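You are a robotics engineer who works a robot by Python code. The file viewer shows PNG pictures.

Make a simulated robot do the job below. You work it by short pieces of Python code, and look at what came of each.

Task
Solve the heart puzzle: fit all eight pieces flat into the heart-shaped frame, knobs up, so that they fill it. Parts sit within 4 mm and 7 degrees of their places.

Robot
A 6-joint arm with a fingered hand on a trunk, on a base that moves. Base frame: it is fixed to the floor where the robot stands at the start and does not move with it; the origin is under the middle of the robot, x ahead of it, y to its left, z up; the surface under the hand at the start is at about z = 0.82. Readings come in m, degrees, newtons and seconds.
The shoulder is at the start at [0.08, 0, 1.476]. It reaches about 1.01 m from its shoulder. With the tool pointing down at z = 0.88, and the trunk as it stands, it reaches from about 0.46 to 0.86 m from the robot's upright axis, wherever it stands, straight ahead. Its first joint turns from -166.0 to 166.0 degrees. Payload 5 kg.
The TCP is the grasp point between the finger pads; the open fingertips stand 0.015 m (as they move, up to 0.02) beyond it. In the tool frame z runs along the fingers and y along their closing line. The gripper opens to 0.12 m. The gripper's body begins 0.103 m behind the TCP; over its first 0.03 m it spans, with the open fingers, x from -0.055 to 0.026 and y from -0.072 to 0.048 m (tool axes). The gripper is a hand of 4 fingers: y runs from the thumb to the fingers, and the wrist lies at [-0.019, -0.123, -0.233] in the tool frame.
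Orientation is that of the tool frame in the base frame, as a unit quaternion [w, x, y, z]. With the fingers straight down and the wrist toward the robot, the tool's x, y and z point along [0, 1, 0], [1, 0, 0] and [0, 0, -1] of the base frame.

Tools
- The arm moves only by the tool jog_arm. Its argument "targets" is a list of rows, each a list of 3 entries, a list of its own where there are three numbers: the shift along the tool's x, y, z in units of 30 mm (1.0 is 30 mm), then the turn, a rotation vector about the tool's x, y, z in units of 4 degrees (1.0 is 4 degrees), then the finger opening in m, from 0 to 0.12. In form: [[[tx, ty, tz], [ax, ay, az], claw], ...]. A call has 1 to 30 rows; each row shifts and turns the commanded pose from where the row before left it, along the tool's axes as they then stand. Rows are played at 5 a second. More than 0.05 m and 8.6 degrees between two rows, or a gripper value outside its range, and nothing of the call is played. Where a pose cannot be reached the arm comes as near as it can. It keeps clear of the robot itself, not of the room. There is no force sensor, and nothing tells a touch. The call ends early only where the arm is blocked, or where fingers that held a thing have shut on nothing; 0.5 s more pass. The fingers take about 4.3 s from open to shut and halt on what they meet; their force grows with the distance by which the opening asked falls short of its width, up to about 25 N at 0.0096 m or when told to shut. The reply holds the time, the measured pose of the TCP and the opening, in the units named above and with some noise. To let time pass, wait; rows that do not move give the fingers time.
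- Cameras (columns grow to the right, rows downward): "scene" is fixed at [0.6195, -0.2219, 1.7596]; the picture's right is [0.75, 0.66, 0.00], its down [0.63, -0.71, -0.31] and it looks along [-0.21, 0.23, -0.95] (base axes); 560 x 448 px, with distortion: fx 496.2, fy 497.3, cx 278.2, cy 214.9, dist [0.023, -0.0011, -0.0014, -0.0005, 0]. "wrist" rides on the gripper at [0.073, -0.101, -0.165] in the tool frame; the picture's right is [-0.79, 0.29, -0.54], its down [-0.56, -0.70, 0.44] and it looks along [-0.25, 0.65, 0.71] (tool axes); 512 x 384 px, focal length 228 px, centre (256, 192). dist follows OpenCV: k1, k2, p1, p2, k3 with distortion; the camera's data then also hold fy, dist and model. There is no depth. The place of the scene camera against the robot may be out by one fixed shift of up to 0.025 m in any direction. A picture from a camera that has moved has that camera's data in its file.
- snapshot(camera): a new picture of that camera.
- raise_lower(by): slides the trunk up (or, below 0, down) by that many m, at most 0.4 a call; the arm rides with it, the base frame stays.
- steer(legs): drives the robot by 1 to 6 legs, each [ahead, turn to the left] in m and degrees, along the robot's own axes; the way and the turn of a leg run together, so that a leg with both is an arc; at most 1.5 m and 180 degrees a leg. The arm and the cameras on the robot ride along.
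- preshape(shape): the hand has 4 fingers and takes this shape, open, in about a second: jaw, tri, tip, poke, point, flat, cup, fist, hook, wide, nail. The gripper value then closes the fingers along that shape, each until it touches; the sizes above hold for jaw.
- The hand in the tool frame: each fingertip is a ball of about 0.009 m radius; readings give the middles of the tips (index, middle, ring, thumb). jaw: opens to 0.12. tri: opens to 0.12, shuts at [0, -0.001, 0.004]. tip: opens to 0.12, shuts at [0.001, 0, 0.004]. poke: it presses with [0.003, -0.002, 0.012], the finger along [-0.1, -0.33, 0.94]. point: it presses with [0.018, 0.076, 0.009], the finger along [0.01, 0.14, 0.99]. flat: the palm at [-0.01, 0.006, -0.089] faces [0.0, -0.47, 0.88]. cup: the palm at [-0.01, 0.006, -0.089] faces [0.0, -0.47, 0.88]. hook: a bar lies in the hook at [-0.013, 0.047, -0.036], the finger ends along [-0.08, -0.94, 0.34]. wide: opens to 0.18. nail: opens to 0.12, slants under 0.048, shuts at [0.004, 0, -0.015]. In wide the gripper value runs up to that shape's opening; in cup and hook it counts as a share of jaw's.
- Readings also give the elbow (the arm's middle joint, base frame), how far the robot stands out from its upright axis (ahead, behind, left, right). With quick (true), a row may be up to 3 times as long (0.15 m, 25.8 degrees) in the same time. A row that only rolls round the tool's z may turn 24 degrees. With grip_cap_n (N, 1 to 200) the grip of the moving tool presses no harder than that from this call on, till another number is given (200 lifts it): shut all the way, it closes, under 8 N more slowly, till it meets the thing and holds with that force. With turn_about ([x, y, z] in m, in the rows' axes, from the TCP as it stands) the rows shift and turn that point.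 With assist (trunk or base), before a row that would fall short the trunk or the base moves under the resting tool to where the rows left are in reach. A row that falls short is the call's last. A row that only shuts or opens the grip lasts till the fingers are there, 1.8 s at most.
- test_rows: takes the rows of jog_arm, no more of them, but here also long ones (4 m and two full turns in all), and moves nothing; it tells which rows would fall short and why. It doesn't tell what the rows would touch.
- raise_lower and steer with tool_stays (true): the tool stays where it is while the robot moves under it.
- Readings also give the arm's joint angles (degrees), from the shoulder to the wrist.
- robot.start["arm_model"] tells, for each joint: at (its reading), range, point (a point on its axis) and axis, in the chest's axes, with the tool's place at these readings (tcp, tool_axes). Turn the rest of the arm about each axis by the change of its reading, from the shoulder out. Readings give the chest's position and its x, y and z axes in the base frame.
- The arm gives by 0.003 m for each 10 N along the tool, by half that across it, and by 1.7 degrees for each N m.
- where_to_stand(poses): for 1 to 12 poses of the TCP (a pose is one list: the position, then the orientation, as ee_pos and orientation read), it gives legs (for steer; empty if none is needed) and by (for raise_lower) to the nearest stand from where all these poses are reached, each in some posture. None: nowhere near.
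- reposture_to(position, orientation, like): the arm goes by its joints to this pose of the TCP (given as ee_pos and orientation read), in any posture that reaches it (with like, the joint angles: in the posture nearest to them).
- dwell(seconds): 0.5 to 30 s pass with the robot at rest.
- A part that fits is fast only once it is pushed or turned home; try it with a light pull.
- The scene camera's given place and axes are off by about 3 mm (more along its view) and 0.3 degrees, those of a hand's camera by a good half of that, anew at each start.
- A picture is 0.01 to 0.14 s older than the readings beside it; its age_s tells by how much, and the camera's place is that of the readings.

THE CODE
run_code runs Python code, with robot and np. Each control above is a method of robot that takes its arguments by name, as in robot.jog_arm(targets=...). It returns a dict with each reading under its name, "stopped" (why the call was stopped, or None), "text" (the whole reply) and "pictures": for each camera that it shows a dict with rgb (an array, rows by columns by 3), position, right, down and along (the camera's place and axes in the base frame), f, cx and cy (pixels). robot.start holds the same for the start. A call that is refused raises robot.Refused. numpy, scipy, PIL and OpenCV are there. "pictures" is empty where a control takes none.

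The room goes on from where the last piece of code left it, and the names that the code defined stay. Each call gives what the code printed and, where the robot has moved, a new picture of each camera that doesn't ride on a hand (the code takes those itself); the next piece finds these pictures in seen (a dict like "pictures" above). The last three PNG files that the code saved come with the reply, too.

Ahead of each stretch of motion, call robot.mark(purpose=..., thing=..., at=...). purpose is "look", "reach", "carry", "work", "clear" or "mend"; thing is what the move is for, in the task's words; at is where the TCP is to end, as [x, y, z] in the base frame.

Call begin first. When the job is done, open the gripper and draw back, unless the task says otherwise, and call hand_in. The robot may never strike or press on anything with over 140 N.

Request:
begin()

```text
The code runs in /workdir/runs/start0.
clock: 0.0
ee_pos: [0.4927, 0.3349, 1.0617]
orientation: [0.0, 0.708, 0.707, -0.001]
finger_gap: 0.1197
shape: jaw
fingertips: [[0.0079, 0.0684, 0.0039], [-0.0136, 0.068, 0.0047], [-0.0361, 0.069, 0.0005], [0.0001, -0.0688, 0.0021]]
joint angles: [-47.5, 16.1, 0.0, 116.0, -27.1, -103.5, 34.3]
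elbow: [0.1801, 0.1111, 1.0983]
trunk travel left (down, up): [-0.755, 0.085]
robot x, y, heading: [0.0001, -0.0027, -0.0]
stands out: [0.584, 0.296, 0.426, 0.338]
chest position: [-0.0002, -0.0, 1.4755]
chest axes: [[1.0, 0.0, -0.0001], [0.0, 1.0, -0.0001], [0.0001, 0.0001, 1.0]]
at 0 s; pictures: scene
```

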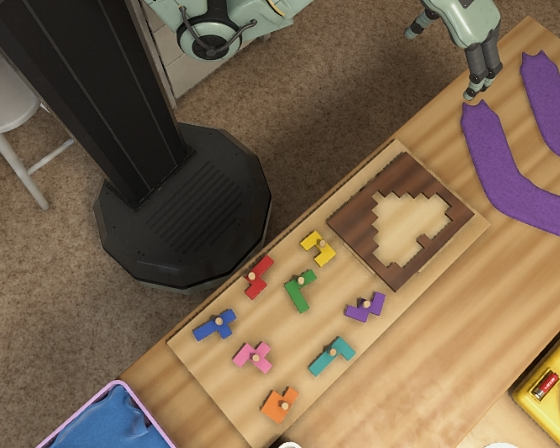

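```python
from PIL import Image
import cv2, json
print({k:v for k,v in robot.start.items() if k not in ('pictures',)})
s=robot.snapshot(camera='scene')
print(s.keys(), s['text'])
p=s['pictures']['scene']
print({k:v for k,v in p.items() if k!='rgb'})
im=p['rgb']
Image.fromarray(im[120:448,150:510]).resize((1440,1312),Image.LANCZOS).save('s.png')
w=robot.snapshot(camera='wrist')['pictures']['wrist']
print({k:v for k,v in w.items() if k!='rgb'})
Image.fromarray(w['rgb']).resize((1024,768),Image.LANCZOS).save('w.png')
```

```text
{'stopped': None, 'text': 'clock: 0.0\nee_pos: [0.4927, 0.3349, 1.0617]\norientation: [0.0, 0.708, 0.707, -0.001]\nfinger_gap: 0.1197\nshape: jaw\nfingertips: [[0.0079, 0.0684, 0.0039], [-0.0136, 0.068, 0.0047], [-0.0361, 0.069, 0.0005], [0.0001, -0.0688, 0.0021]]\njoint angles: [-47.5, 16.1, 0.0, 116.0, -27.1, -103.5, 34.3]\nelbow: [0.1801, 0.1111, 1.0983]\ntrunk travel left (down, up): [-0.755, 0.085]\nrobot x, y, heading: [0.0001, -0.0027, -0.0]\nstands out: [0.584, 0.296, 0.426, 0.338]\nchest position: [-0.0002, -0.0, 1.4755]\nchest axes: [[1.0, 0.0, -0.0001], [0.0, 1.0, -0.0001], [0.0001, 0.0001, 1.0]]', 'clock': 0.0, 'ee_pos': [0.4927, 0.3349, 1.0617], 'orientation': [0.0, 0.708, 0.707, -0.001], 'finger_gap': 0.1197, 'shape': 'jaw', 'fingertips': [[0.0079, 0.0684, 0.0039], [-0.0136, 0.068, 0.0047], [-0.0361, 0.069, 0.0005], [0.0001, -0.0688, 0.0021]], 'joint angles': [-47.5, 16.1, 0.0, 116.0, -27.1, -103.5, 34.3], 'elbow': [0.1801, 0.1111, 1.0983], 'trunk travel left (down, up)': [-0.755, 0.085], 'robot x, y, heading': [0.0001, -0.0027, -0.0], 'stands out': [0.584, 0.296, 0.426, 0.338], 'chest position': [-0.0002, -0.0, 1.4755], 'chest axes': [[1.0, 0.0, -0.0001], [0.0, 1.0, -0.0001], [0.0001, 0.0001, 1.0]], 'arm_model': {'at': [-47.51, 16.1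, 0.0, 115.96, -27.13, -103.5, 34.31], 'range': [[-164.0, 164.0], [-66.0, 124.0], [0.0, 0.0], [2.0, 147.0], [-164.0, 164.0], [-115.0, 115.0], [-172.0, 172.0]], 'point': [[0.0799, -0.0002, 0.1051], [0.0799, -0.0002, 0.0001], [0.1028, 0.0248, -0.1173], [0.1813, 0.1106, -0.3803], [0.2534, 0.1893, -0.3362], [0.3692, 0.3158, -0.1813], [0.4114, 0.3158, -0.2372]], 'axis': [[0.0001, 0.0001, -1.0], [0.7375, -0.6754, 0.0], [0.0, 0.0, 0.0], [0.7375, -0.6754, 0.0], [0.5013, 0.5474, 0.6701], [0.4499, -0.8264, 0.3385], [0.6017, 0.0004, -0.7988]], 'slides': [False, False, False, False, False, False, False], 'tcp': [0.4921, 0.3353, -0.4143], 'tool_axes': [[0.0004, 1.0, 0.0007], [1.0, -0.0004, -0.0002], [-0.0002, 0.0007, -1.0]]}}
dict_keys(['stopped', 'text', 'taken', 'pictures']) taken
{'position': array([ 0.6195, -0.2219,  1.7596]), 'right': array([0.7478, 0.6639, 0.    ]), 'down': array([ 0.6303, -0.71  , -0.3139]), 'along': array([-0.2084,  0.2348, -0.9494]), 'f': 496.2, 'cx': 278.2, 'cy': 214.9, 'fy': 497.3, 'dist': array([ 0.023 , -0.0011, -0.0014, -0.0005,  0.    ]), 'model': 'radial', 'age_s': 0.049}
{'position': array([0.3908, 0.4096, 1.2276]), 'right': array([ 0.2886, -0.7898,  0.5412]), 'down': array([-0.7013, -0.5593, -0.4421]), 'along': array([ 0.6519, -0.2519, -0.7152]), 'f': 228.1, 'cx': 256.0, 'cy': 192.0, 'age_s': 0.039}
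at 0 s; pictures: s.png, w.png
```

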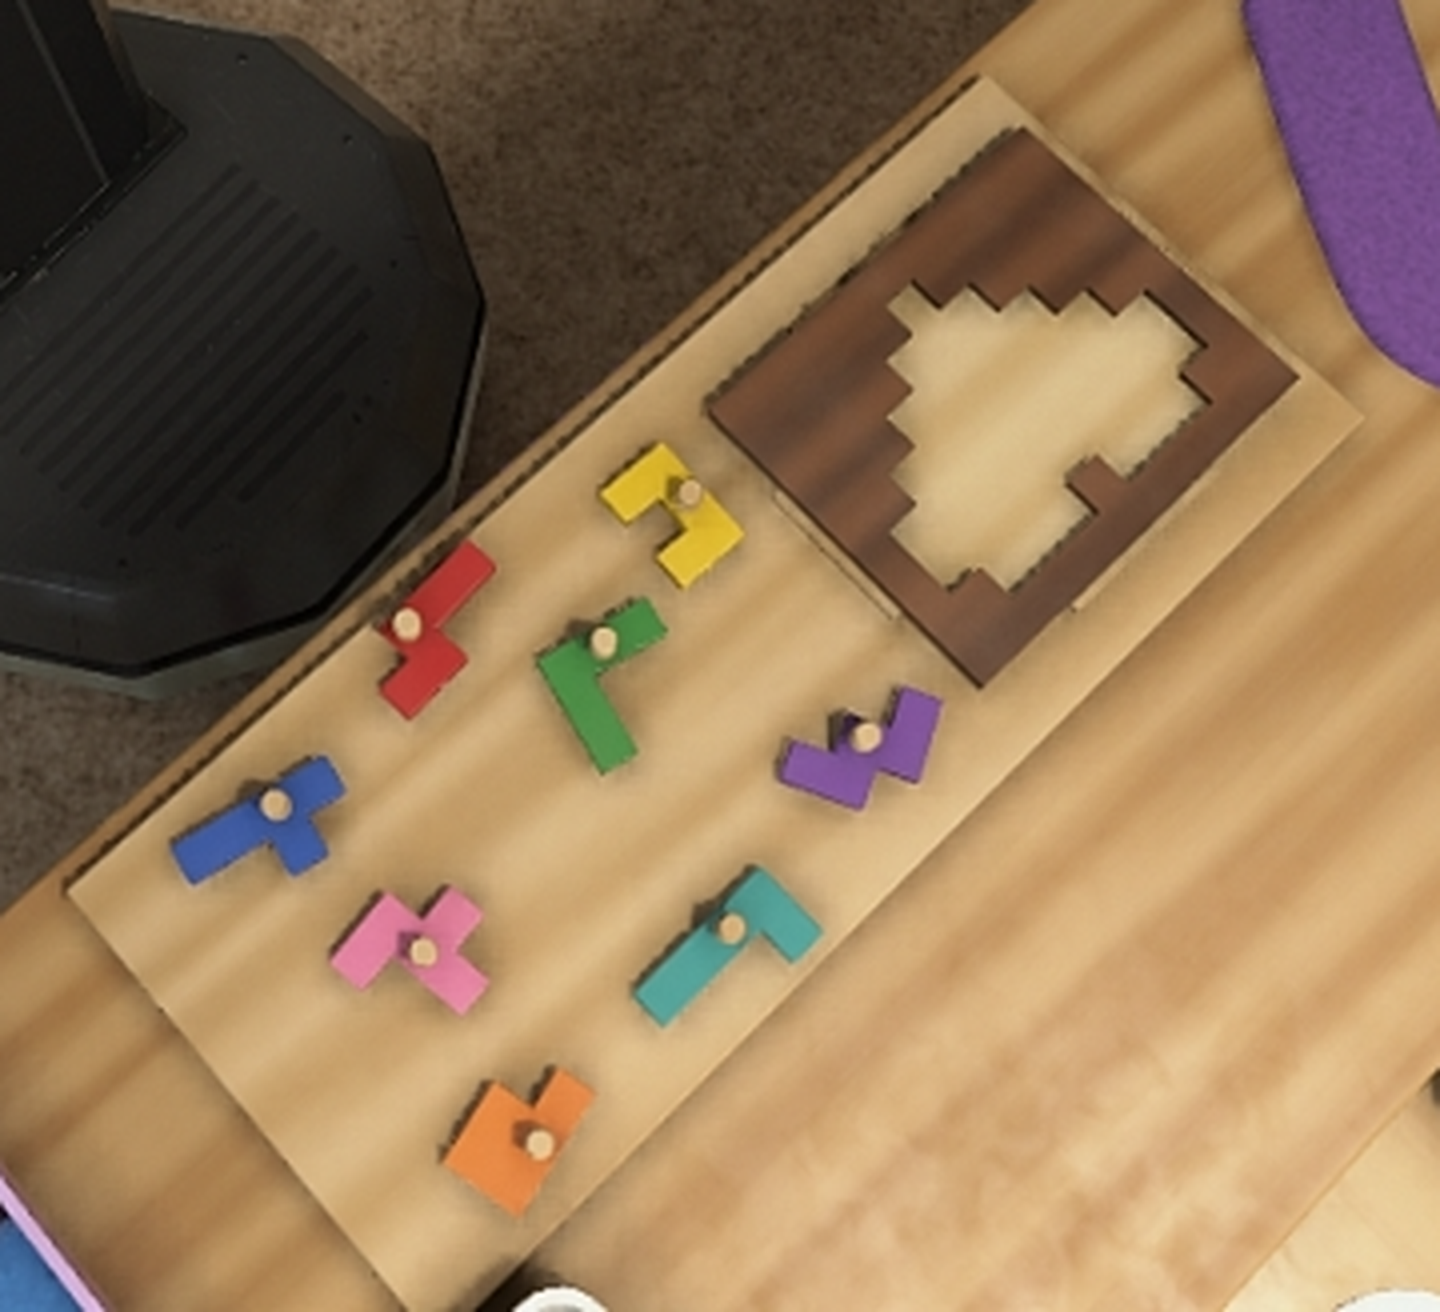

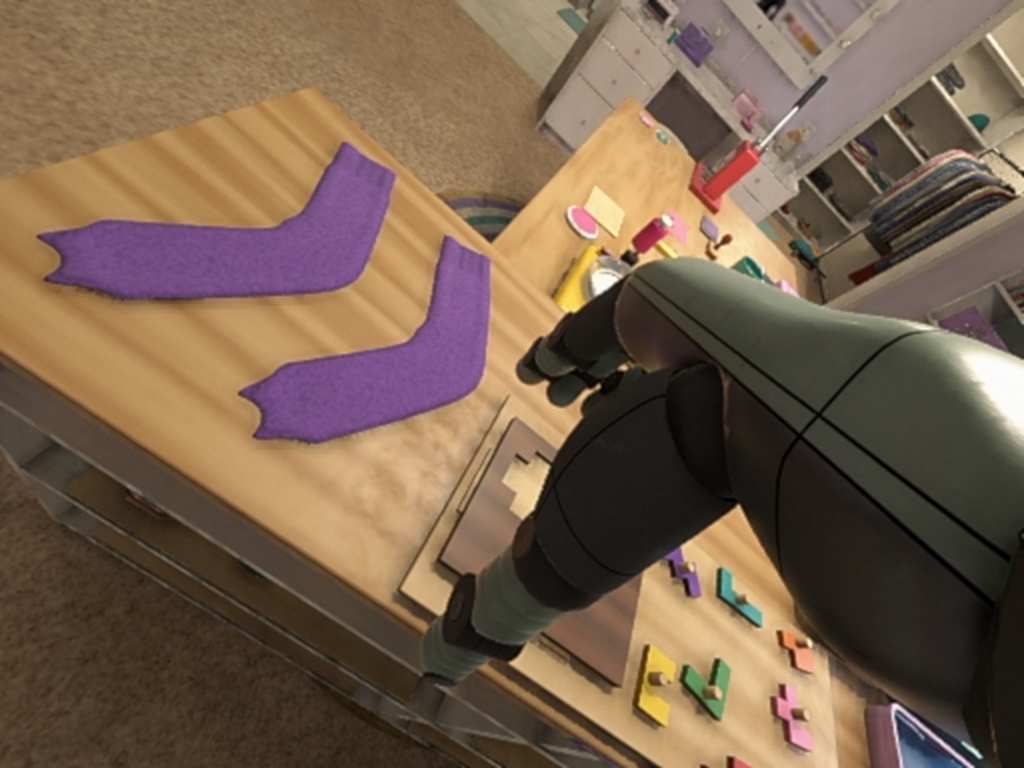

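```python
from scipy.spatial.transform import Rotation as Rot
def avg(cam,n=12):
    acc=None
    for i in range(n):
        p=robot.snapshot(camera=cam)['pictures'][cam]
        acc=p['rgb'].astype(float) if acc is None else acc+p['rgb']
    p=dict(p); p['img']=acc/n
    return p
def proj(p,X):
    X=np.asarray(X,float); d=X-p['position']
    z=d@p['along']; x=d@p['right']/z; y=d@p['down']/z
    if 'dist' in p:
        k1,k2,p1,p2,k3=p['dist']; r2=x*x+y*y; c=1+k1*r2+k2*r2*r2+k3*r2**3
        x,y=x*c+2*p1*x*y+p2*(r2+2*x*x), y*c+p1*(r2+2*y*y)+2*p2*x*y
    return np.stack([p['cx']+p['f']*x,p['cy']+p.get('fy',p['f'])*y],-1)
def ray(p,uv):
    uv=np.asarray(uv,float)
    x0=(uv[...,0]-p['cx'])/p['f']; y0=(uv[...,1]-p['cy'])/p.get('fy',p['f'])
    x,y=x0,y0
    if 'dist' in p:
        k1,k2,p1,p2,k3=p['dist']
        for i in range(8):
            r2=x*x+y*y; c=1+k1*r2+k2*r2*r2+k3*r2**3
            x,y=(x0-2*p1*x*y-p2*(r2+2*x*x))/c,(y0-p1*(r2+2*y*y)-2*p2*x*y)/c
    return x[...,None]*p['right']+y[...,None]*p['down']+p['along']
def back(p,uv,z):
    d=ray(p,uv); t=(z-p['position'][2])/d[...,2]
    return p['position']+t[...,None]*d
def ortho(p,z,x0,x1,y0,y1,res=0.0005,key='img'):
    # up=+x, left=+y
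    xs=np.arange(x1,x0,-res); ys=np.arange(y1,y0,-res)
    X,Y=np.meshgrid(xs,ys,indexing='ij')
    uv=proj(p,np.stack([X,Y,np.full_like(X,z)],-1)).astype(np.float32)
    return np.clip(cv2.remap(p[key].astype(np.float32),uv[...,0],uv[...,1],cv2.INTER_CUBIC),0,255).astype(np.uint8)
S0=avg('scene',20); W0=avg('wrist',20)
print(np.std(S0['rgb']-S0['img']),np.std(W0['rgb']-W0['img']))
o=ortho(S0,0.83,0.33,0.75,-0.35,0.35)
Image.fromarray(o).save('o.png')
o=ortho(W0,0.83,0.33,0.75,-0.35,0.35)
Image.fromarray(o).save('o2.png')
print(robot.dwell.__doc__)
```

```text
0.7464719503195816 3.71107738603923
None
at 0 s; pictures: o.png, o2.png
```

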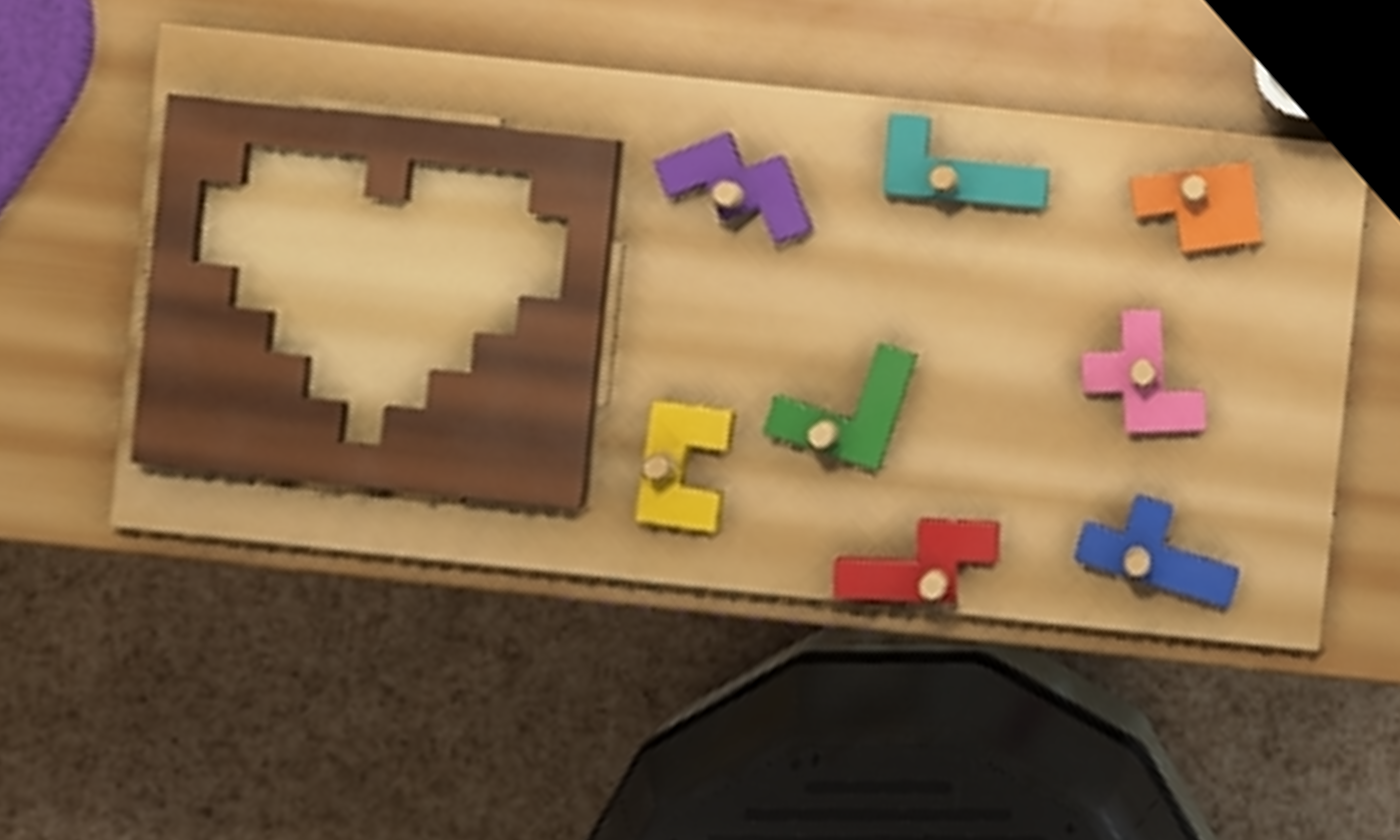

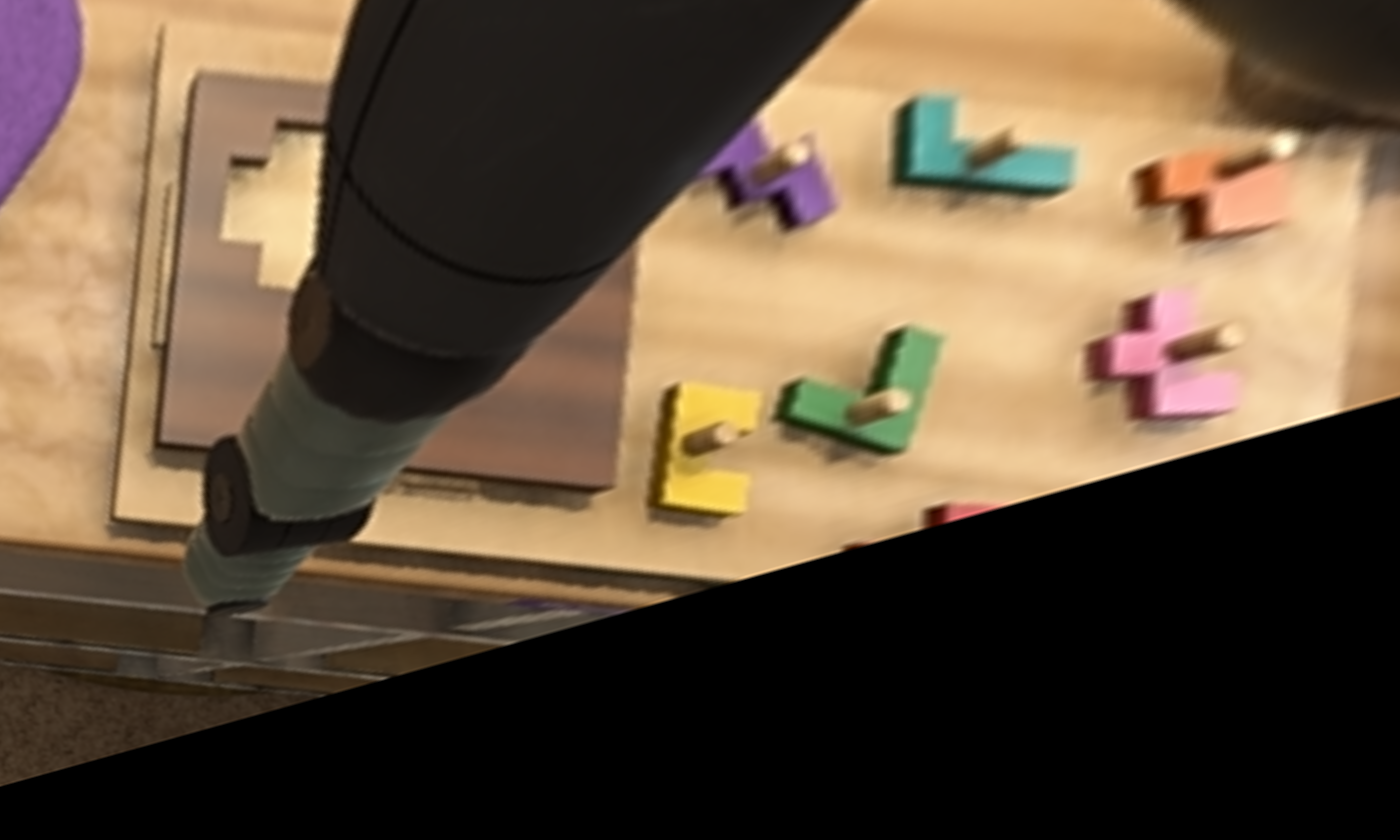

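```python
heart=[(0,c) for c in (1,2,3,5,6,7)]+[(r,c) for r in (1,2) for c in range(9)]+[(3,c) for c in range(1,8)]+[(4,c) for c in range(2,7)]+[(5,c) for c in range(3,6)]+[(6,4)]
P={'yellow':([(0,0),(0,1),(1,0),(2,0),(2,1)],(1,0)),
'green':([(0,2),(1,2),(2,2),(2,1),(2,0)],(2,1)),
'red':([(1,0),(1,1),(1,2),(0,2),(0,3)],(1,2)),
'blue':([(1,0),(1,1),(1,2),(1,3),(0,1)],(1,1)),
'pink':([(0,1),(1,0),(1,1),(2,1),(2,2)],(1,1)),
'teal':([(0,0),(1,0),(1,1),(1,2),(1,3)],(1,1)),
'orange':([(0,0),(0,1),(0,2),(1,1),(1,2)],(0,1)),
'purple':([(0,0),(0,1),(1,1),(1,2),(2,2)],(1,1))}
PC={n:[(r-k[0],c-k[1]) for r,c in cs] for n,(cs,k) in P.items()}
def rot(cs,k):  # ccw seen from above
    for i in range(k%4): cs=[(-c,r) for r,c in cs]
    return cs
H=set(heart); sols=[]
def solve(free,left,acc):
    if not left: sols.append(dict(acc)); return
    t=min(free)
    for n in left:
        for k in range(4):
            cs=rot(PC[n],k); m=min(cs); off=(t[0]-m[0],t[1]-m[1])
            s={(r+off[0],c+off[1]) for r,c in cs}
            if s<=free: solve(free-s,[x for x in left if x!=n],acc+[(n,(k,off))])
solve(H,list(P),[])
print(len(sols))
let={'yellow':'y','green':'g','red':'r','blue':'b','pink':'f','teal':'t','orange':'o','purple':'w'}
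for s in sols:
    g=[['.']*9 for _ in range(7)]
    for n,(k,off) in s.items():
        for r,c in rot(PC[n],k): g[r+off[0]][c+off[1]]=let[n].upper() if (r,c)==(0,0) else let[n]
    print(s); print('\n'.join(' '.join(r) for r in g))
Image.fromarray(np.clip(W0['img'][260:384,300:430],0,255).astype(np.uint8)).resize((1300,1240),Image.BICUBIC).save('w.png')
Image.fromarray(np.clip(S0['img'][220:340,230:390],0,255).astype(np.uint8)).resize((1440,1080),Image.BICUBIC).save('s.png')
```

```text
1
{'orange': (3, (1, 1)), 'teal': (1, (2, 2)), 'blue': (3, (1, 3)), 'green': (2, (0, 6)), 'yellow': (3, (1, 7)), 'red': (3, (4, 4)), 'pink': (1, (3, 6)), 'purple': (0, (5, 3))}
. o t b . g G g .
o O t B b g y Y y
o o T b r g y f y
. t t b r f F f .
. . w w R r f . .
. . . W w r . . .
. . . . w . . . .
at 0 s; pictures: w.png, s.png
```

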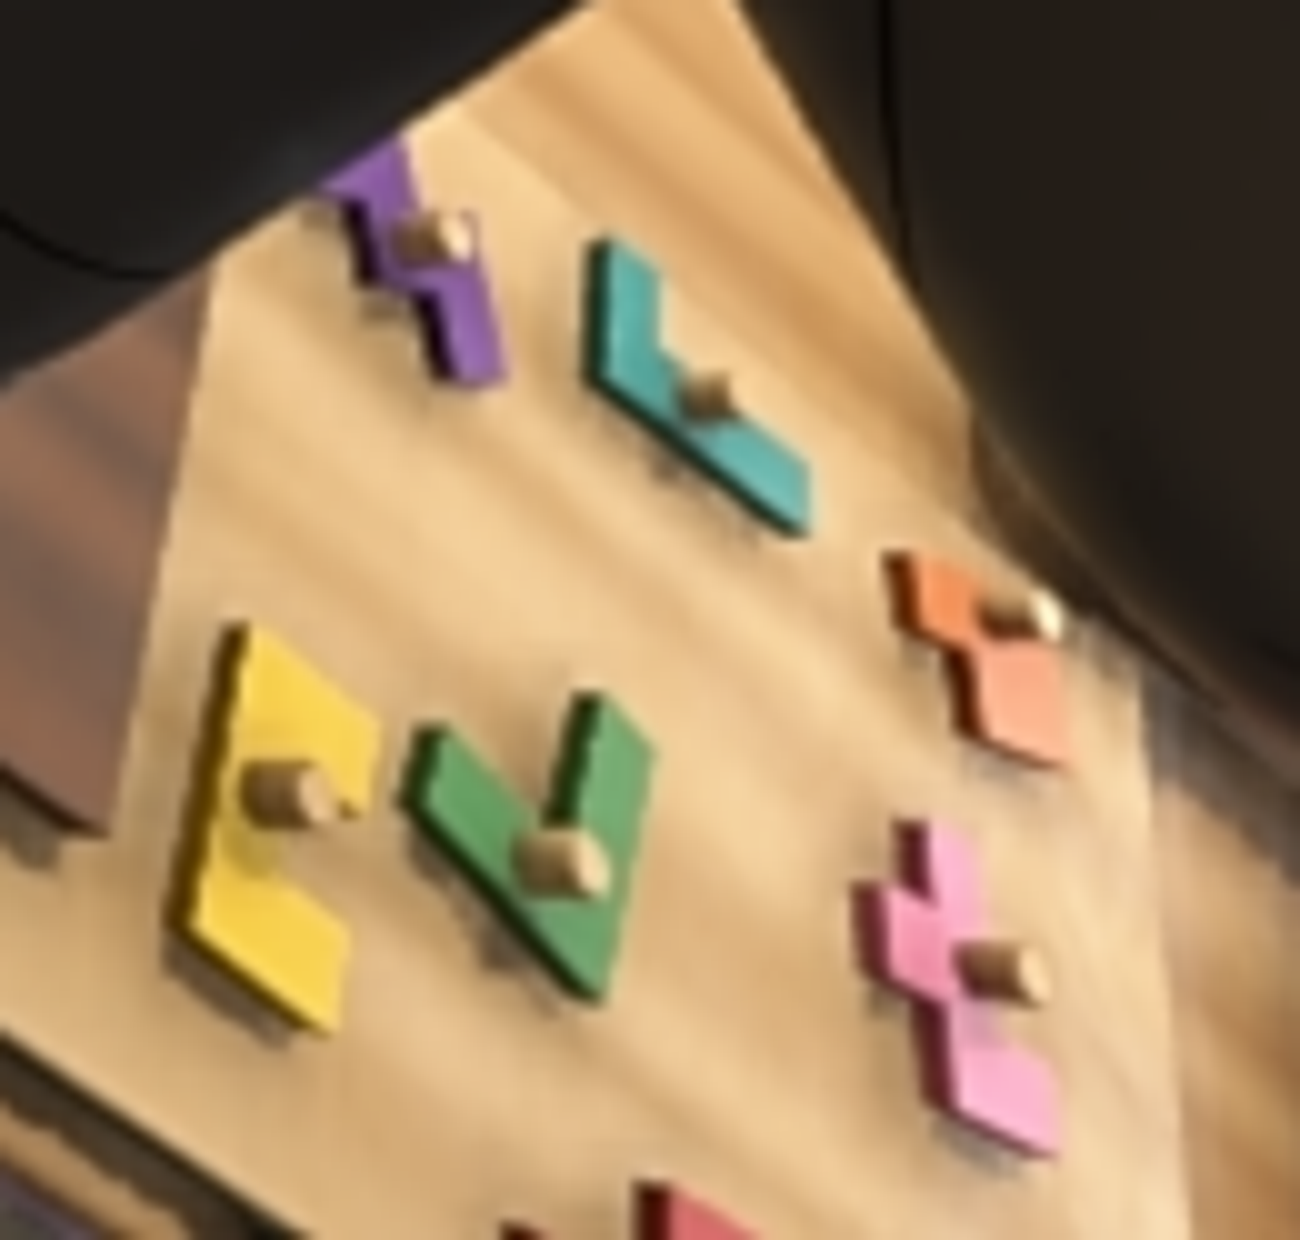

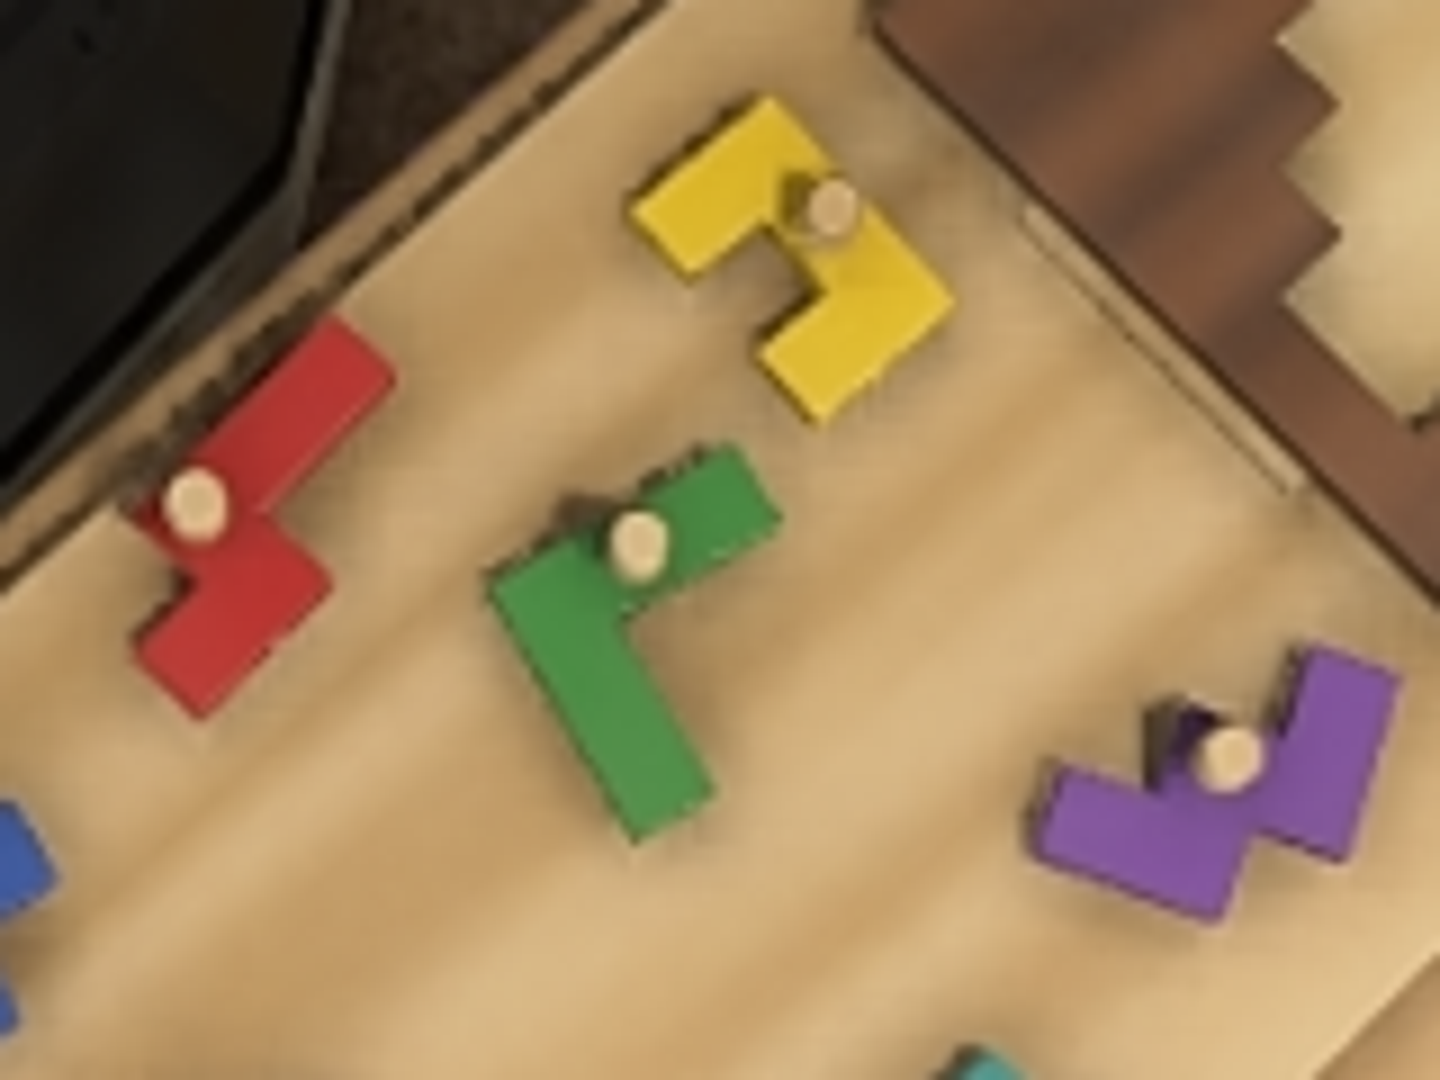

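```python
SOL=sols[0]
for i in range(3):
    w=robot.snapshot(camera='wrist')['pictures']['wrist']; print(w['position'],w['right'],w['along'])
from scipy.optimize import least_squares
from scipy.ndimage import map_coordinates, gaussian_filter
def outline(cells):
    # local axes: X=-row, Y=-col ; returns ccw polygon in cell units
    S={(-r,-c) for r,c in cells}; E={}
    for x,y in S:
        if (x,y-1) not in S: E[(x-.5,y-.5)]=(x+.5,y-.5)
        if (x+1,y) not in S: E[(x+.5,y-.5)]=(x+.5,y+.5)
        if (x,y+1) not in S: E[(x+.5,y+.5)]=(x-.5,y+.5)
        if (x-1,y) not in S: E[(x-.5,y+.5)]=(x-.5,y-.5)
    p=min(E); L=[p]
    while E[L[-1]]!=p: L.append(E[L[-1]])
    L=np.array(L); a=L-np.roll(L,1,0); b=np.roll(L,-1,0)-L
    k=np.abs(a[:,0]*b[:,1]-a[:,1]*b[:,0])>0.5
    n=np.stack([a[:,1],-a[:,0]],1)+np.stack([b[:,1],-b[:,0]],1)
    return L[k],n[k]
OUT={n:outline(PC[n]) for n in PC}
OUT['heart']=outline([(r-3,c-4) for r,c in heart])
def R2(a): return np.array([[np.cos(a),-np.sin(a)],[np.sin(a),np.cos(a)]])
def poly(n,pose,pitch,grow):
    L,N=OUT[n]; return (L*pitch+N*grow)@R2(pose[2]).T+pose[:2]
def o2w(u,v): return np.array([0.75-v*0.0005,0.35-u*0.0005])
init={'yellow':(665,465,-6),'green':(826,432,-17),'red':(937,582,-1),'blue':(1138,555,-17),'pink':(1143,372,2),'teal':(946,180,-4),'orange':(1193,190,7),'purple':(734,194,22),'heart':(376,300,-5.8)}
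pose0={n:np.array([*o2w(u,v),np.radians(a)]) for n,(u,v,a) in init.items()}
def lin(im): return (np.clip(im,0,255)/255.)**2.2
def sdf(pts,V):
    A=V; B=np.roll(V,-1,0); d=np.full(len(pts),1e9); ins=np.zeros(len(pts),bool)
    for a,b in zip(A,B):
        e=b-a; w=pts-a; t=np.clip(w@e/(e@e),0,1); d=np.minimum(d,np.linalg.norm(w-t[:,None]*e,axis=1))
        c=((a[1]>pts[:,1])!=(b[1]>pts[:,1]))&(pts[:,0]<a[0]+(pts[:,1]-a[1])*e[0]/(e[1]+1e-18)); ins^=c
    return np.where(ins,-d,d)
from scipy.special import erf
def fit_scene(p,n,pose,z,pitch=0.0205,grow=-0.0004,free=True,gam=1.0):
    im=(p['img']/255.)**gam
    c=proj(p,[*pose[:2],z]); U,V=np.meshgrid(np.arange(int(c[0])-40,int(c[0])+40),np.arange(int(c[1])-40,min(448,int(c[1])+40)))
    uv=np.stack([U.ravel(),V.ravel()],1); X=back(p,uv,z)[:,:2]; col=im[uv[:,1],uv[:,0]]
    x=np.array([*pose,pitch,grow,0.0012])
    for it in range(2):
        d=sdf(X,poly(n,x[:3],x[3],x[4])); kn=np.linalg.norm(X-x[:2]-[-0.004,0.001],axis=1)<0.016
        pc=np.median(col[(d<-0.003)&~kn],0); bg=np.median(col[(d>0.005)&(d<0.01)],0)
        m=(np.abs(d)<0.005)&~kn
        ab=np.linalg.lstsq(np.stack([pc,bg],1),col[m].T,rcond=None)[0]; al=ab[0]
        f=lambda x: 0.5-0.5*erf(sdf(X[m],poly(n,x[:3],x[3] if free else pitch,x[4]))/x[5]/1.414)-al
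        r=least_squares(f,x,x_scale=[1e-3,1e-3,.03,3e-4,3e-4,3e-4],loss='soft_l1',f_scale=0.1); x=r.x
    return x,np.std(r.fun)
FS={}
for n in PC:
    x,s=fit_scene(S0,n,pose0[n],0.84); FS[n]=x
    print(n,np.round(x[:2]*1000,2),round(np.degrees(x[2]),2),np.round(x[3:]*1000,2),round(s,3))
am=robot.start['arm_model']; J=[0,1,3,4,5,6]
AT=np.array(am['at'])[J]; PT=np.array(am['point'])[J]; AX=np.array(am['axis'])[J]; AX/=np.linalg.norm(AX,axis=1)[:,None]; RG=np.array(am['range'])[J]
def fk(q):
    R=np.eye(3); t=np.zeros(3); pts=[]
    for i in range(6):
        pts.append(R@PT[i]+t)
        Ri=Rot.from_rotvec(AX[i]*np.radians(q[i]-AT[i])).as_matrix()
        t=t+R@(PT[i]-Ri@PT[i]); R=R@Ri
    return R@np.array(am['tcp'])+t, R@np.array(am['tool_axes']).T, np.array(pts)
RD=np.array([[0,1,0],[1,0,0],[0,0,-1.]])
def Ryaw(a): return Rot.from_euler('z',a,degrees=True).as_matrix()@RD
def ik(p,R,q0,ch=np.array([0,0,1.4755])):
    def f(q):
        a,b,_=fk(q); return np.r_[(a+ch-p)*5,Rot.from_matrix(b@R.T).as_rotvec()]
    r=least_squares(f,q0,method='lm'); return r.x,np.abs(r.fun).max()
def target(n,hp,pitch):
    k,(r,c)=SOL[n]; return np.array([*(hp[:2]+R2(hp[2])@np.array([3-r,4-c])*pitch),hp[2]+k*np.pi/2])
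for chz in (1.4755,1.55):
  for n in PC:
    out=[]
    for xy in (FS[n][:2],target(n,pose0['heart'],0.0203)[:2]):
        p=np.array([*xy,0.87]); ch=np.array([0,0,chz]); q0,_=ik(p,Ryaw(0),AT,ch); ok=[]
        for sg in (-1,1):
            q=q0
            for a in range(0,190,10):
                q,e=ik(p,Ryaw(sg*a),q,ch)
                if e<1e-3 and np.all(q>RG[:,0]) and np.all(q<RG[:,1]): ok.append(sg*a)
        out.append((min(ok),max(ok),len(ok)) if ok else None)
    print(chz,n,out)
```

```text
[0.3908 0.4096 1.2276] [ 0.2886 -0.7898  0.5412] [ 0.6519 -0.2519 -0.7152]
[0.3908 0.4096 1.2276] [ 0.2886 -0.7898  0.5412] [ 0.6519 -0.2519 -0.7152]
[0.3908 0.4096 1.2276] [ 0.2886 -0.7898  0.5412] [ 0.6519 -0.2519 -0.7152]
yellow [519.19  15.84] -8.11 [20.23 -0.08  2.76] 0.092
green [534.96 -64.88] -18.3 [20.25 -0.42  2.15] 0.044
red [ 461.18 -118.77] -1.99 [2.004e+01 2.000e-02 2.100e+00] 0.069
blue [ 472.76 -218.59] -17.19 [20.08 -0.05  2.23] 0.054
pink [ 565.22 -221.29] 1.75 [20.32 -0.39  1.8 ] 0.047
teal [ 660.35 -123.54] -5.2 [20.24 -0.3   1.97] 0.052
orange [ 654.37 -245.89] 7.81 [19.83  0.2   2.08] 0.07
purple [652.43 -18.19] 21.95 [20.31 -0.37  2.19] 0.06
1.4755 yellow [(-100, 110, 23), (-130, 130, 28)]
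1.4755 green [(-110, 100, 23), (-110, 110, 24)]
1.4755 red [(-110, 80, 21), (-150, 180, 34)]
1.4755 blue [(-130, 80, 23), (-100, 120, 24)]
1.4755 pink [(-180, 120, 32), (-150, 170, 34)]
1.4755 teal [(-130, 90, 24), (-100, 130, 25)]
1.4755 orange [(-120, 60, 20), (-90, 110, 22)]
1.4755 purple [(-130, 110, 26), (-100, 180, 30)]
1.55 yellow [(-160, 170, 35), (-100, 100, 22)]
1.55 green [(-170, 160, 35), (-80, 90, 19)]
1.55 red [(-140, 120, 28), (-110, 130, 26)]
1.55 blue [(-180, 140, 34), (-80, 90, 19)]
1.55 pink [(-150, 80, 25), (-110, 120, 25)]
1.55 teal [(-100, 60, 18), (-80, 100, 20)]
1.55 orange [(-100, 40, 16), (-70, 90, 18)]
1.55 purple [(-100, 80, 20), (-110, 140, 27)]
at 0 s; pictures: none, as the robot has not moved
```

```python
def ycc(im): return cv2.cvtColor(np.clip(im,0,255).astype(np.float32)/255,cv2.COLOR_RGB2YCrCb)*255
def tri3(im,sc):
    y=ycc(im); t=np.hstack([(y[...,i]-y[...,i].min())/np.ptp(y[...,i])*255 for i in range(3)])
    return cv2.resize(t.astype(np.uint8),None,fx=sc,fy=sc,interpolation=cv2.INTER_NEAREST)
Image.fromarray(np.vstack([tri3(S0['img'][225:320,275:345],7),tri3(W0['img'][310:370,305:375],7)])).save('a.png')
Image.fromarray(np.clip(S0['img'][360:448,220:380],0,255).astype(np.uint8)).resize((1280,704),Image.BICUBIC).save('s.png')
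Image.fromarray(np.clip(S0['img'][140:300,320:490],0,255).astype(np.uint8)).resize((1360,1280),Image.BICUBIC).save('h.png')
```

```text
at 0 s; pictures: a.png, s.png, h.png
```

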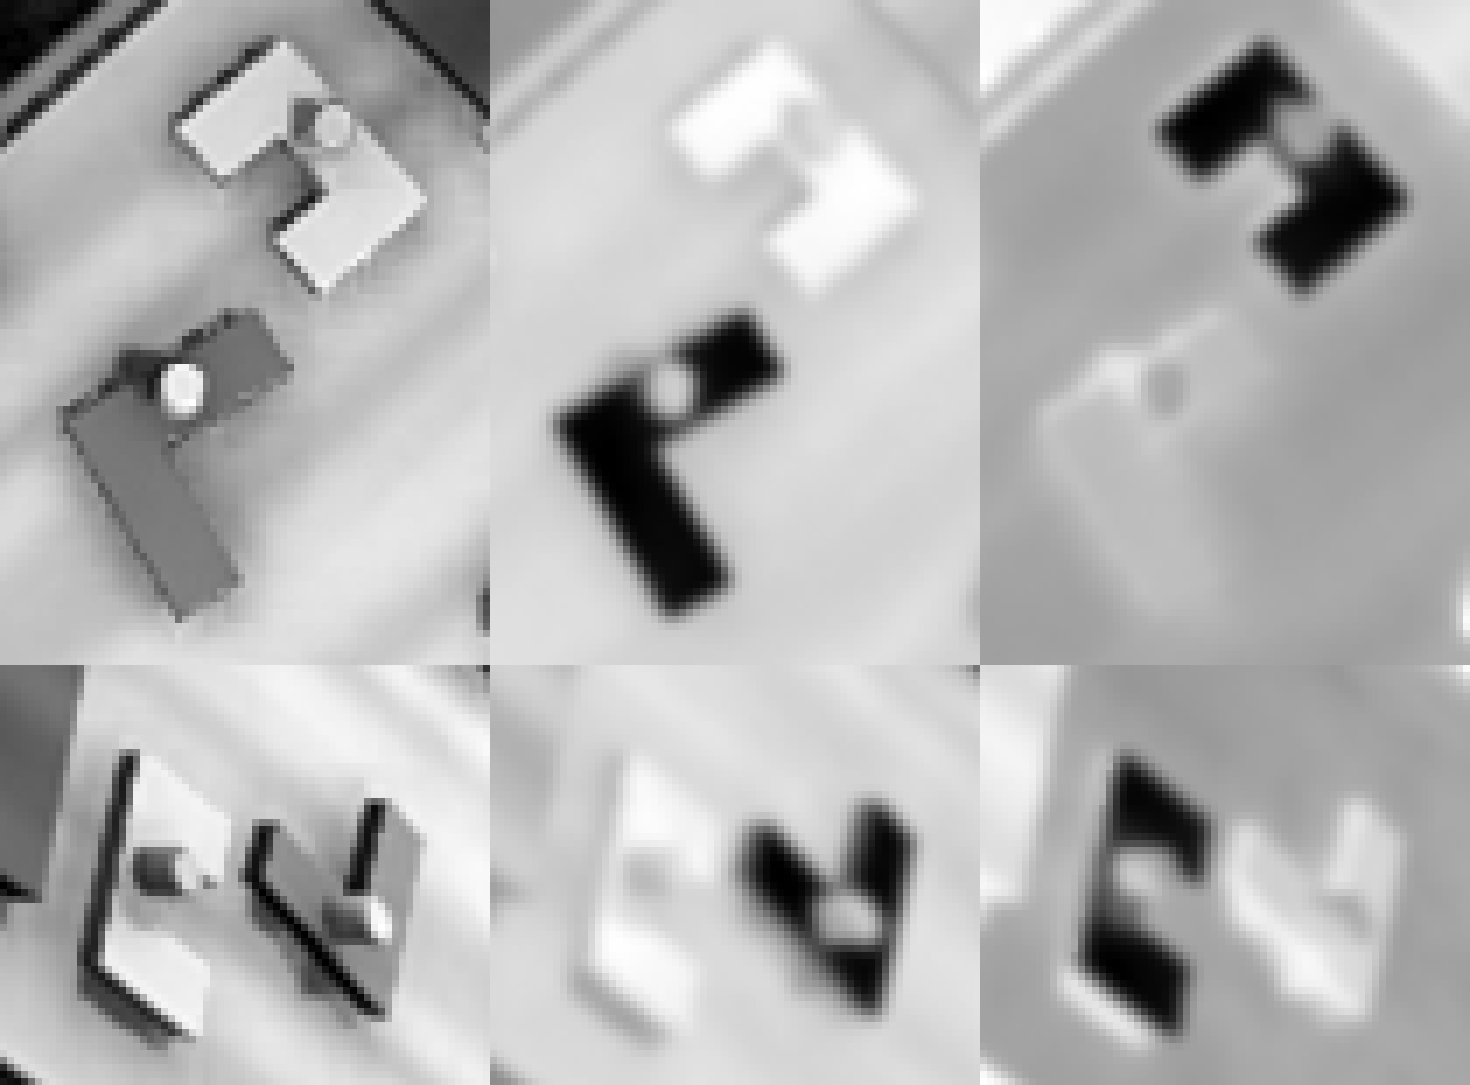

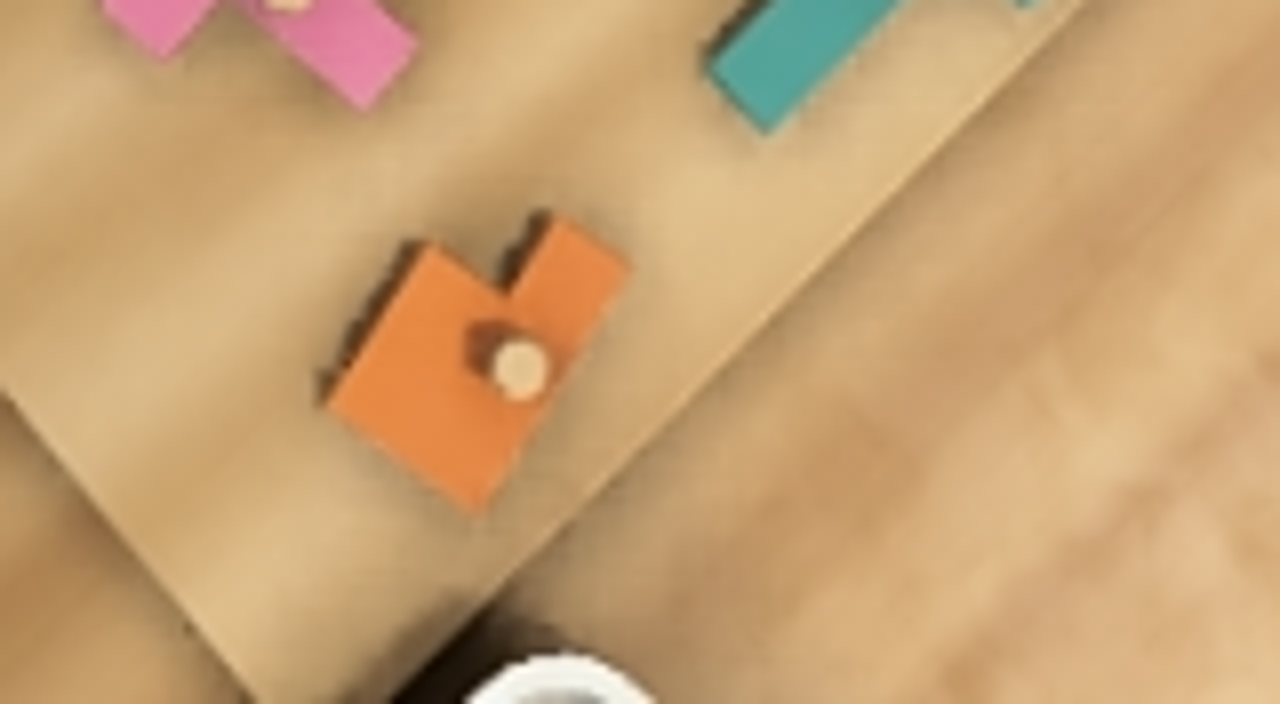

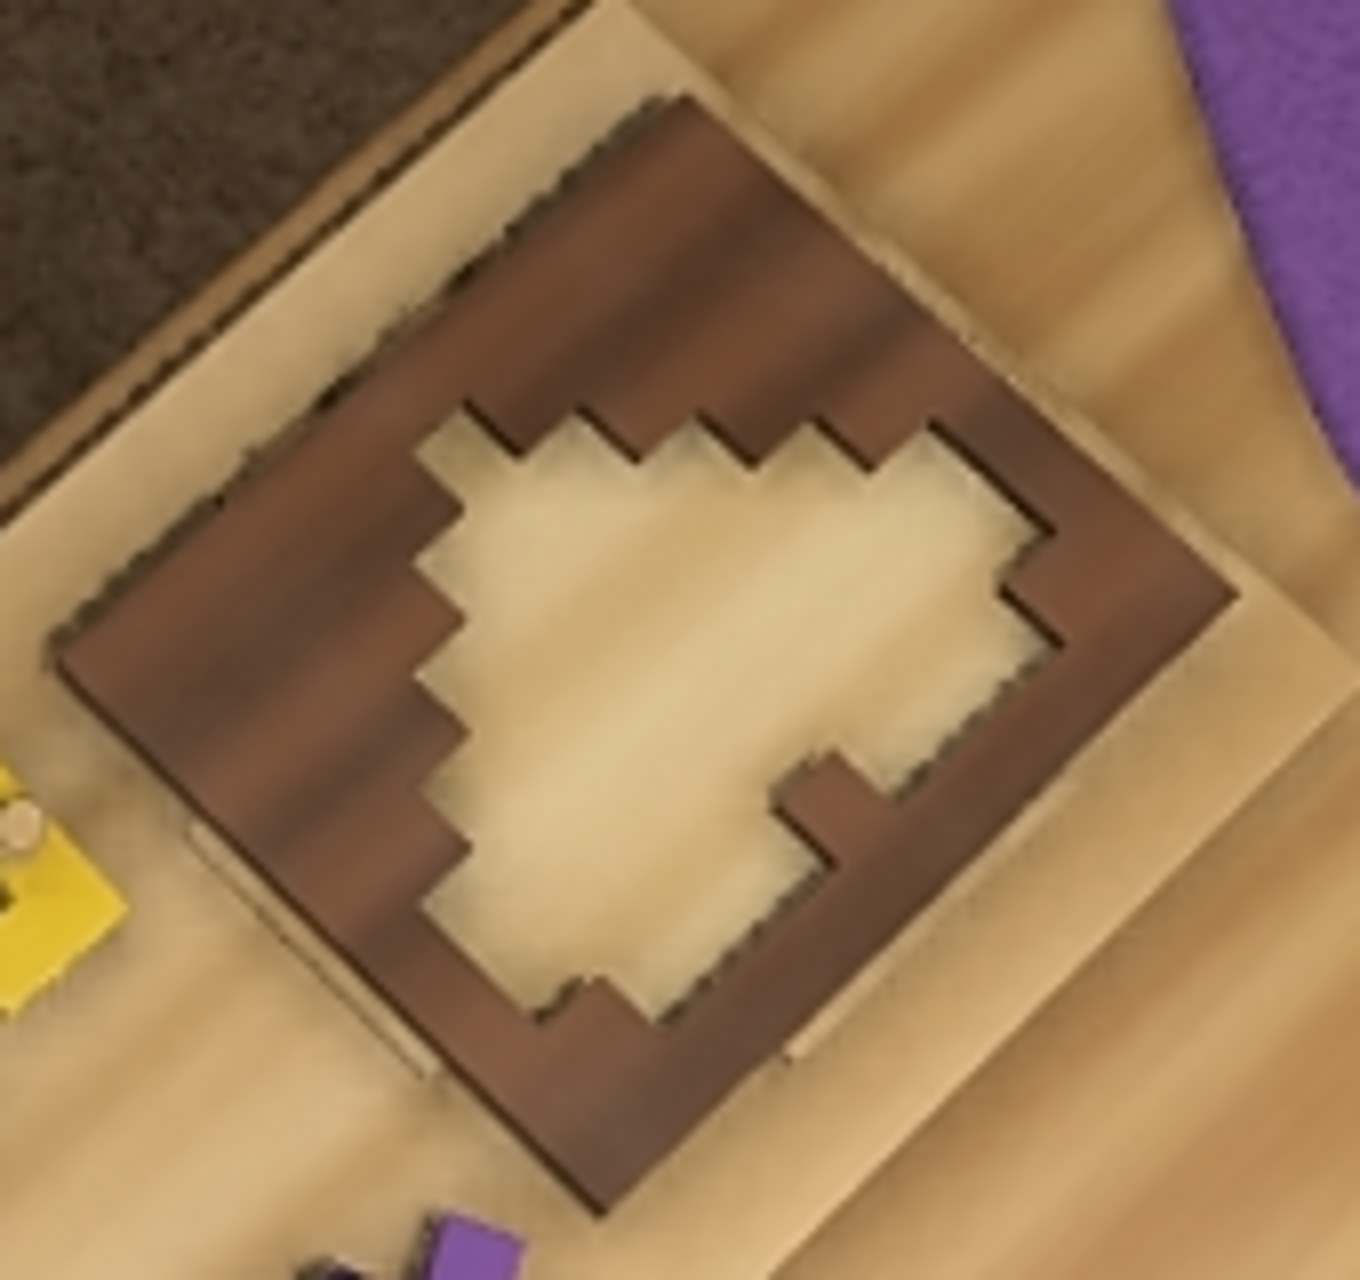

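```python
def q2R(q): return Rot.from_quat([q[1],q[2],q[3],q[0]]).as_matrix()
CMD={'p':np.array(robot.start['ee_pos'],float),'yaw':0.0,'g':0.12}
LOG=[]
def rows_for(way,g=None,v=0.04,w=7.5,gspan=(0,1),nmin=1,start=None,blend=0.03):
    st=start or CMD
    W=np.array([[*st['p'],st['yaw']]]+[list(x) for x in way],float)
    pts=[W[0]]
    for i in range(1,len(W)-1):   # round the corners
        a,b,c=W[i-1],W[i],W[i+1]
        la=np.linalg.norm((b-a)[:3]); lc=np.linalg.norm((c-b)[:3])
        A=b+(a-b)*min(0.45,blend/max(la,1e-6)); C=b+(c-b)*min(0.45,blend/max(lc,1e-6))
        for t in np.linspace(0,1,9): pts.append((1-t)**2*A+2*t*(1-t)*b+t*t*C)
    pts.append(W[-1]); pts=np.array(pts); d=np.diff(pts,axis=0)
    cost=np.maximum(np.linalg.norm(d[:,:3]*[1,1,1.8 if v>0.02 else 1],axis=1)/v,np.abs(d[:,3])/w)+1e-9; s=np.r_[0,np.cumsum(cost)]
    n=max(nmin,1)
    while True:
        k=np.arange(n); sp=np.minimum(1,np.minimum(k+1,n-k)/2.6)
        if sp.sum()>=s[-1]: break
        n+=1
    ss=np.r_[0,np.cumsum(sp)]/sp.sum()*s[-1]
    Q=np.stack([np.interp(ss,s,pts[:,j]) for j in range(4)],1)
    g0=st['g']; g1=g0 if g is None else g; rows=[]; gl=g0
    for i in range(n):
        t=Ryaw(Q[i,3]).T@(Q[i+1,:3]-Q[i,:3])/0.03
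        fr=np.clip(((i+1)/n-gspan[0])/(gspan[1]-gspan[0]),0,1); gi=g0+(g1-g0)*fr
        if fr>=1 or (abs(gi-gl)>=0.003 and abs(g1-gi)>=0.003): gl=gi
        rows.append([[float(x) for x in t],[0.,0.,float(-(Q[i+1,3]-Q[i,3])/4)],float(gl)])
    return rows,Q,g1
def report(r):
    R=q2R(r['orientation']); e=Rot.from_matrix(R@Ryaw(CMD['yaw']).T).as_rotvec(degrees=True)
    print('t',r['clock'],'stop',r['stopped'],'cmd',np.round(CMD['p'],4),round(CMD['yaw'],2),'err mm',np.round((np.array(r['ee_pos'])-CMD['p'])*1000,1),'deg',np.round(e,2),'gap',r['finger_gap'],'chest',r['chest position'])
    print('  tips',r['fingertips'],'q',r['joint angles'])
def go(way,g=None,cap=None,**kw):
    global LAST
    rows,Q,g1=rows_for(way,g,**kw)
    assert len(rows)<=30,len(rows)
    a={} if cap is None else {'grip_cap_n':cap}
    r=robot.jog_arm(targets=rows,**a)
    CMD.update(p=Q[-1,:3].copy(),yaw=float(Q[-1,3]),g=g1); LAST=r; LOG.append((dict(CMD),{k:v for k,v in r.items() if k!='pictures'})); report(r); return r
VIEWS={}
def look(name,n=8,save=True):
    p=avg('wrist',n); p['cmd']=dict(CMD); p['read']={k:v for k,v in LAST.items() if k!='pictures'}; VIEWS[name]=p
    if save: Image.fromarray(np.clip(p['img'],0,255).astype(np.uint8)).resize((1536,1152),Image.BICUBIC).save('w.png')
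    return p
W0['cmd']=dict(CMD); W0['read']={k:v for k,v in robot.start.items() if k!='pictures'}; VIEWS['w0']=W0
rows,Q,_=rows_for([(0.605,0.085,0.965,10),(0.652,-0.018,0.91,14),(0.652,-0.018,0.86,14)],0.035)
print(robot.test_rows(targets=rows)['text'])
robot.mark(purpose='reach',thing='purple piece',at=[0.652,-0.018,0.86])
r=robot.preshape(shape='tri'); report(r)
r=go([(0.605,0.085,0.965,10)],g=0.035,v=0.03,gspan=(0,0.3))
p=look('w1')
```

```text
every row is in reach
fingertips at the last pose, as now bent (base frame): [[0.715, 0.007, 0.855], [0.722, -0.014, 0.854], [0.727, -0.036, 0.859], [0.584, -0.034, 0.857]]
t 0.9 stop None cmd [0.4927 0.3349 1.0617] 0.0 err mm [-0.1  0.1  0.1] deg [-0.08  0.08 -0.08] gap 0.1183 chest [-0.0003, -0.0, 1.4755]
  tips [[0.01, 0.0681, 0.0035], [-0.0109, 0.0695, 0.0059], [-0.0313, -0.0074, -0.0636], [0.0003, -0.0696, 0.0015]] q [-47.5, 16.1, 0.0, 116.0, -27.2, -103.5, 34.3]
t 3.9 stop None cmd [0.605 0.085 0.965] 10.0 err mm [-0.8  0.9 -1.4] deg [ 0.31  0.19 -0.18] gap 0.0345 chest [-0.0001, -0.0004, 1.4755]
  tips [[0.012, 0.0261, 0.0047], [-0.0124, 0.0267, 0.0049], [-0.0327, -0.0083, -0.0651], [-0.0001, -0.0277, 0.0029]] q [-6.2, 7.1, 0.0, 110.0, 2.4, -80.2, -3.1]
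at 4 s; pictures: scene, w.png
```

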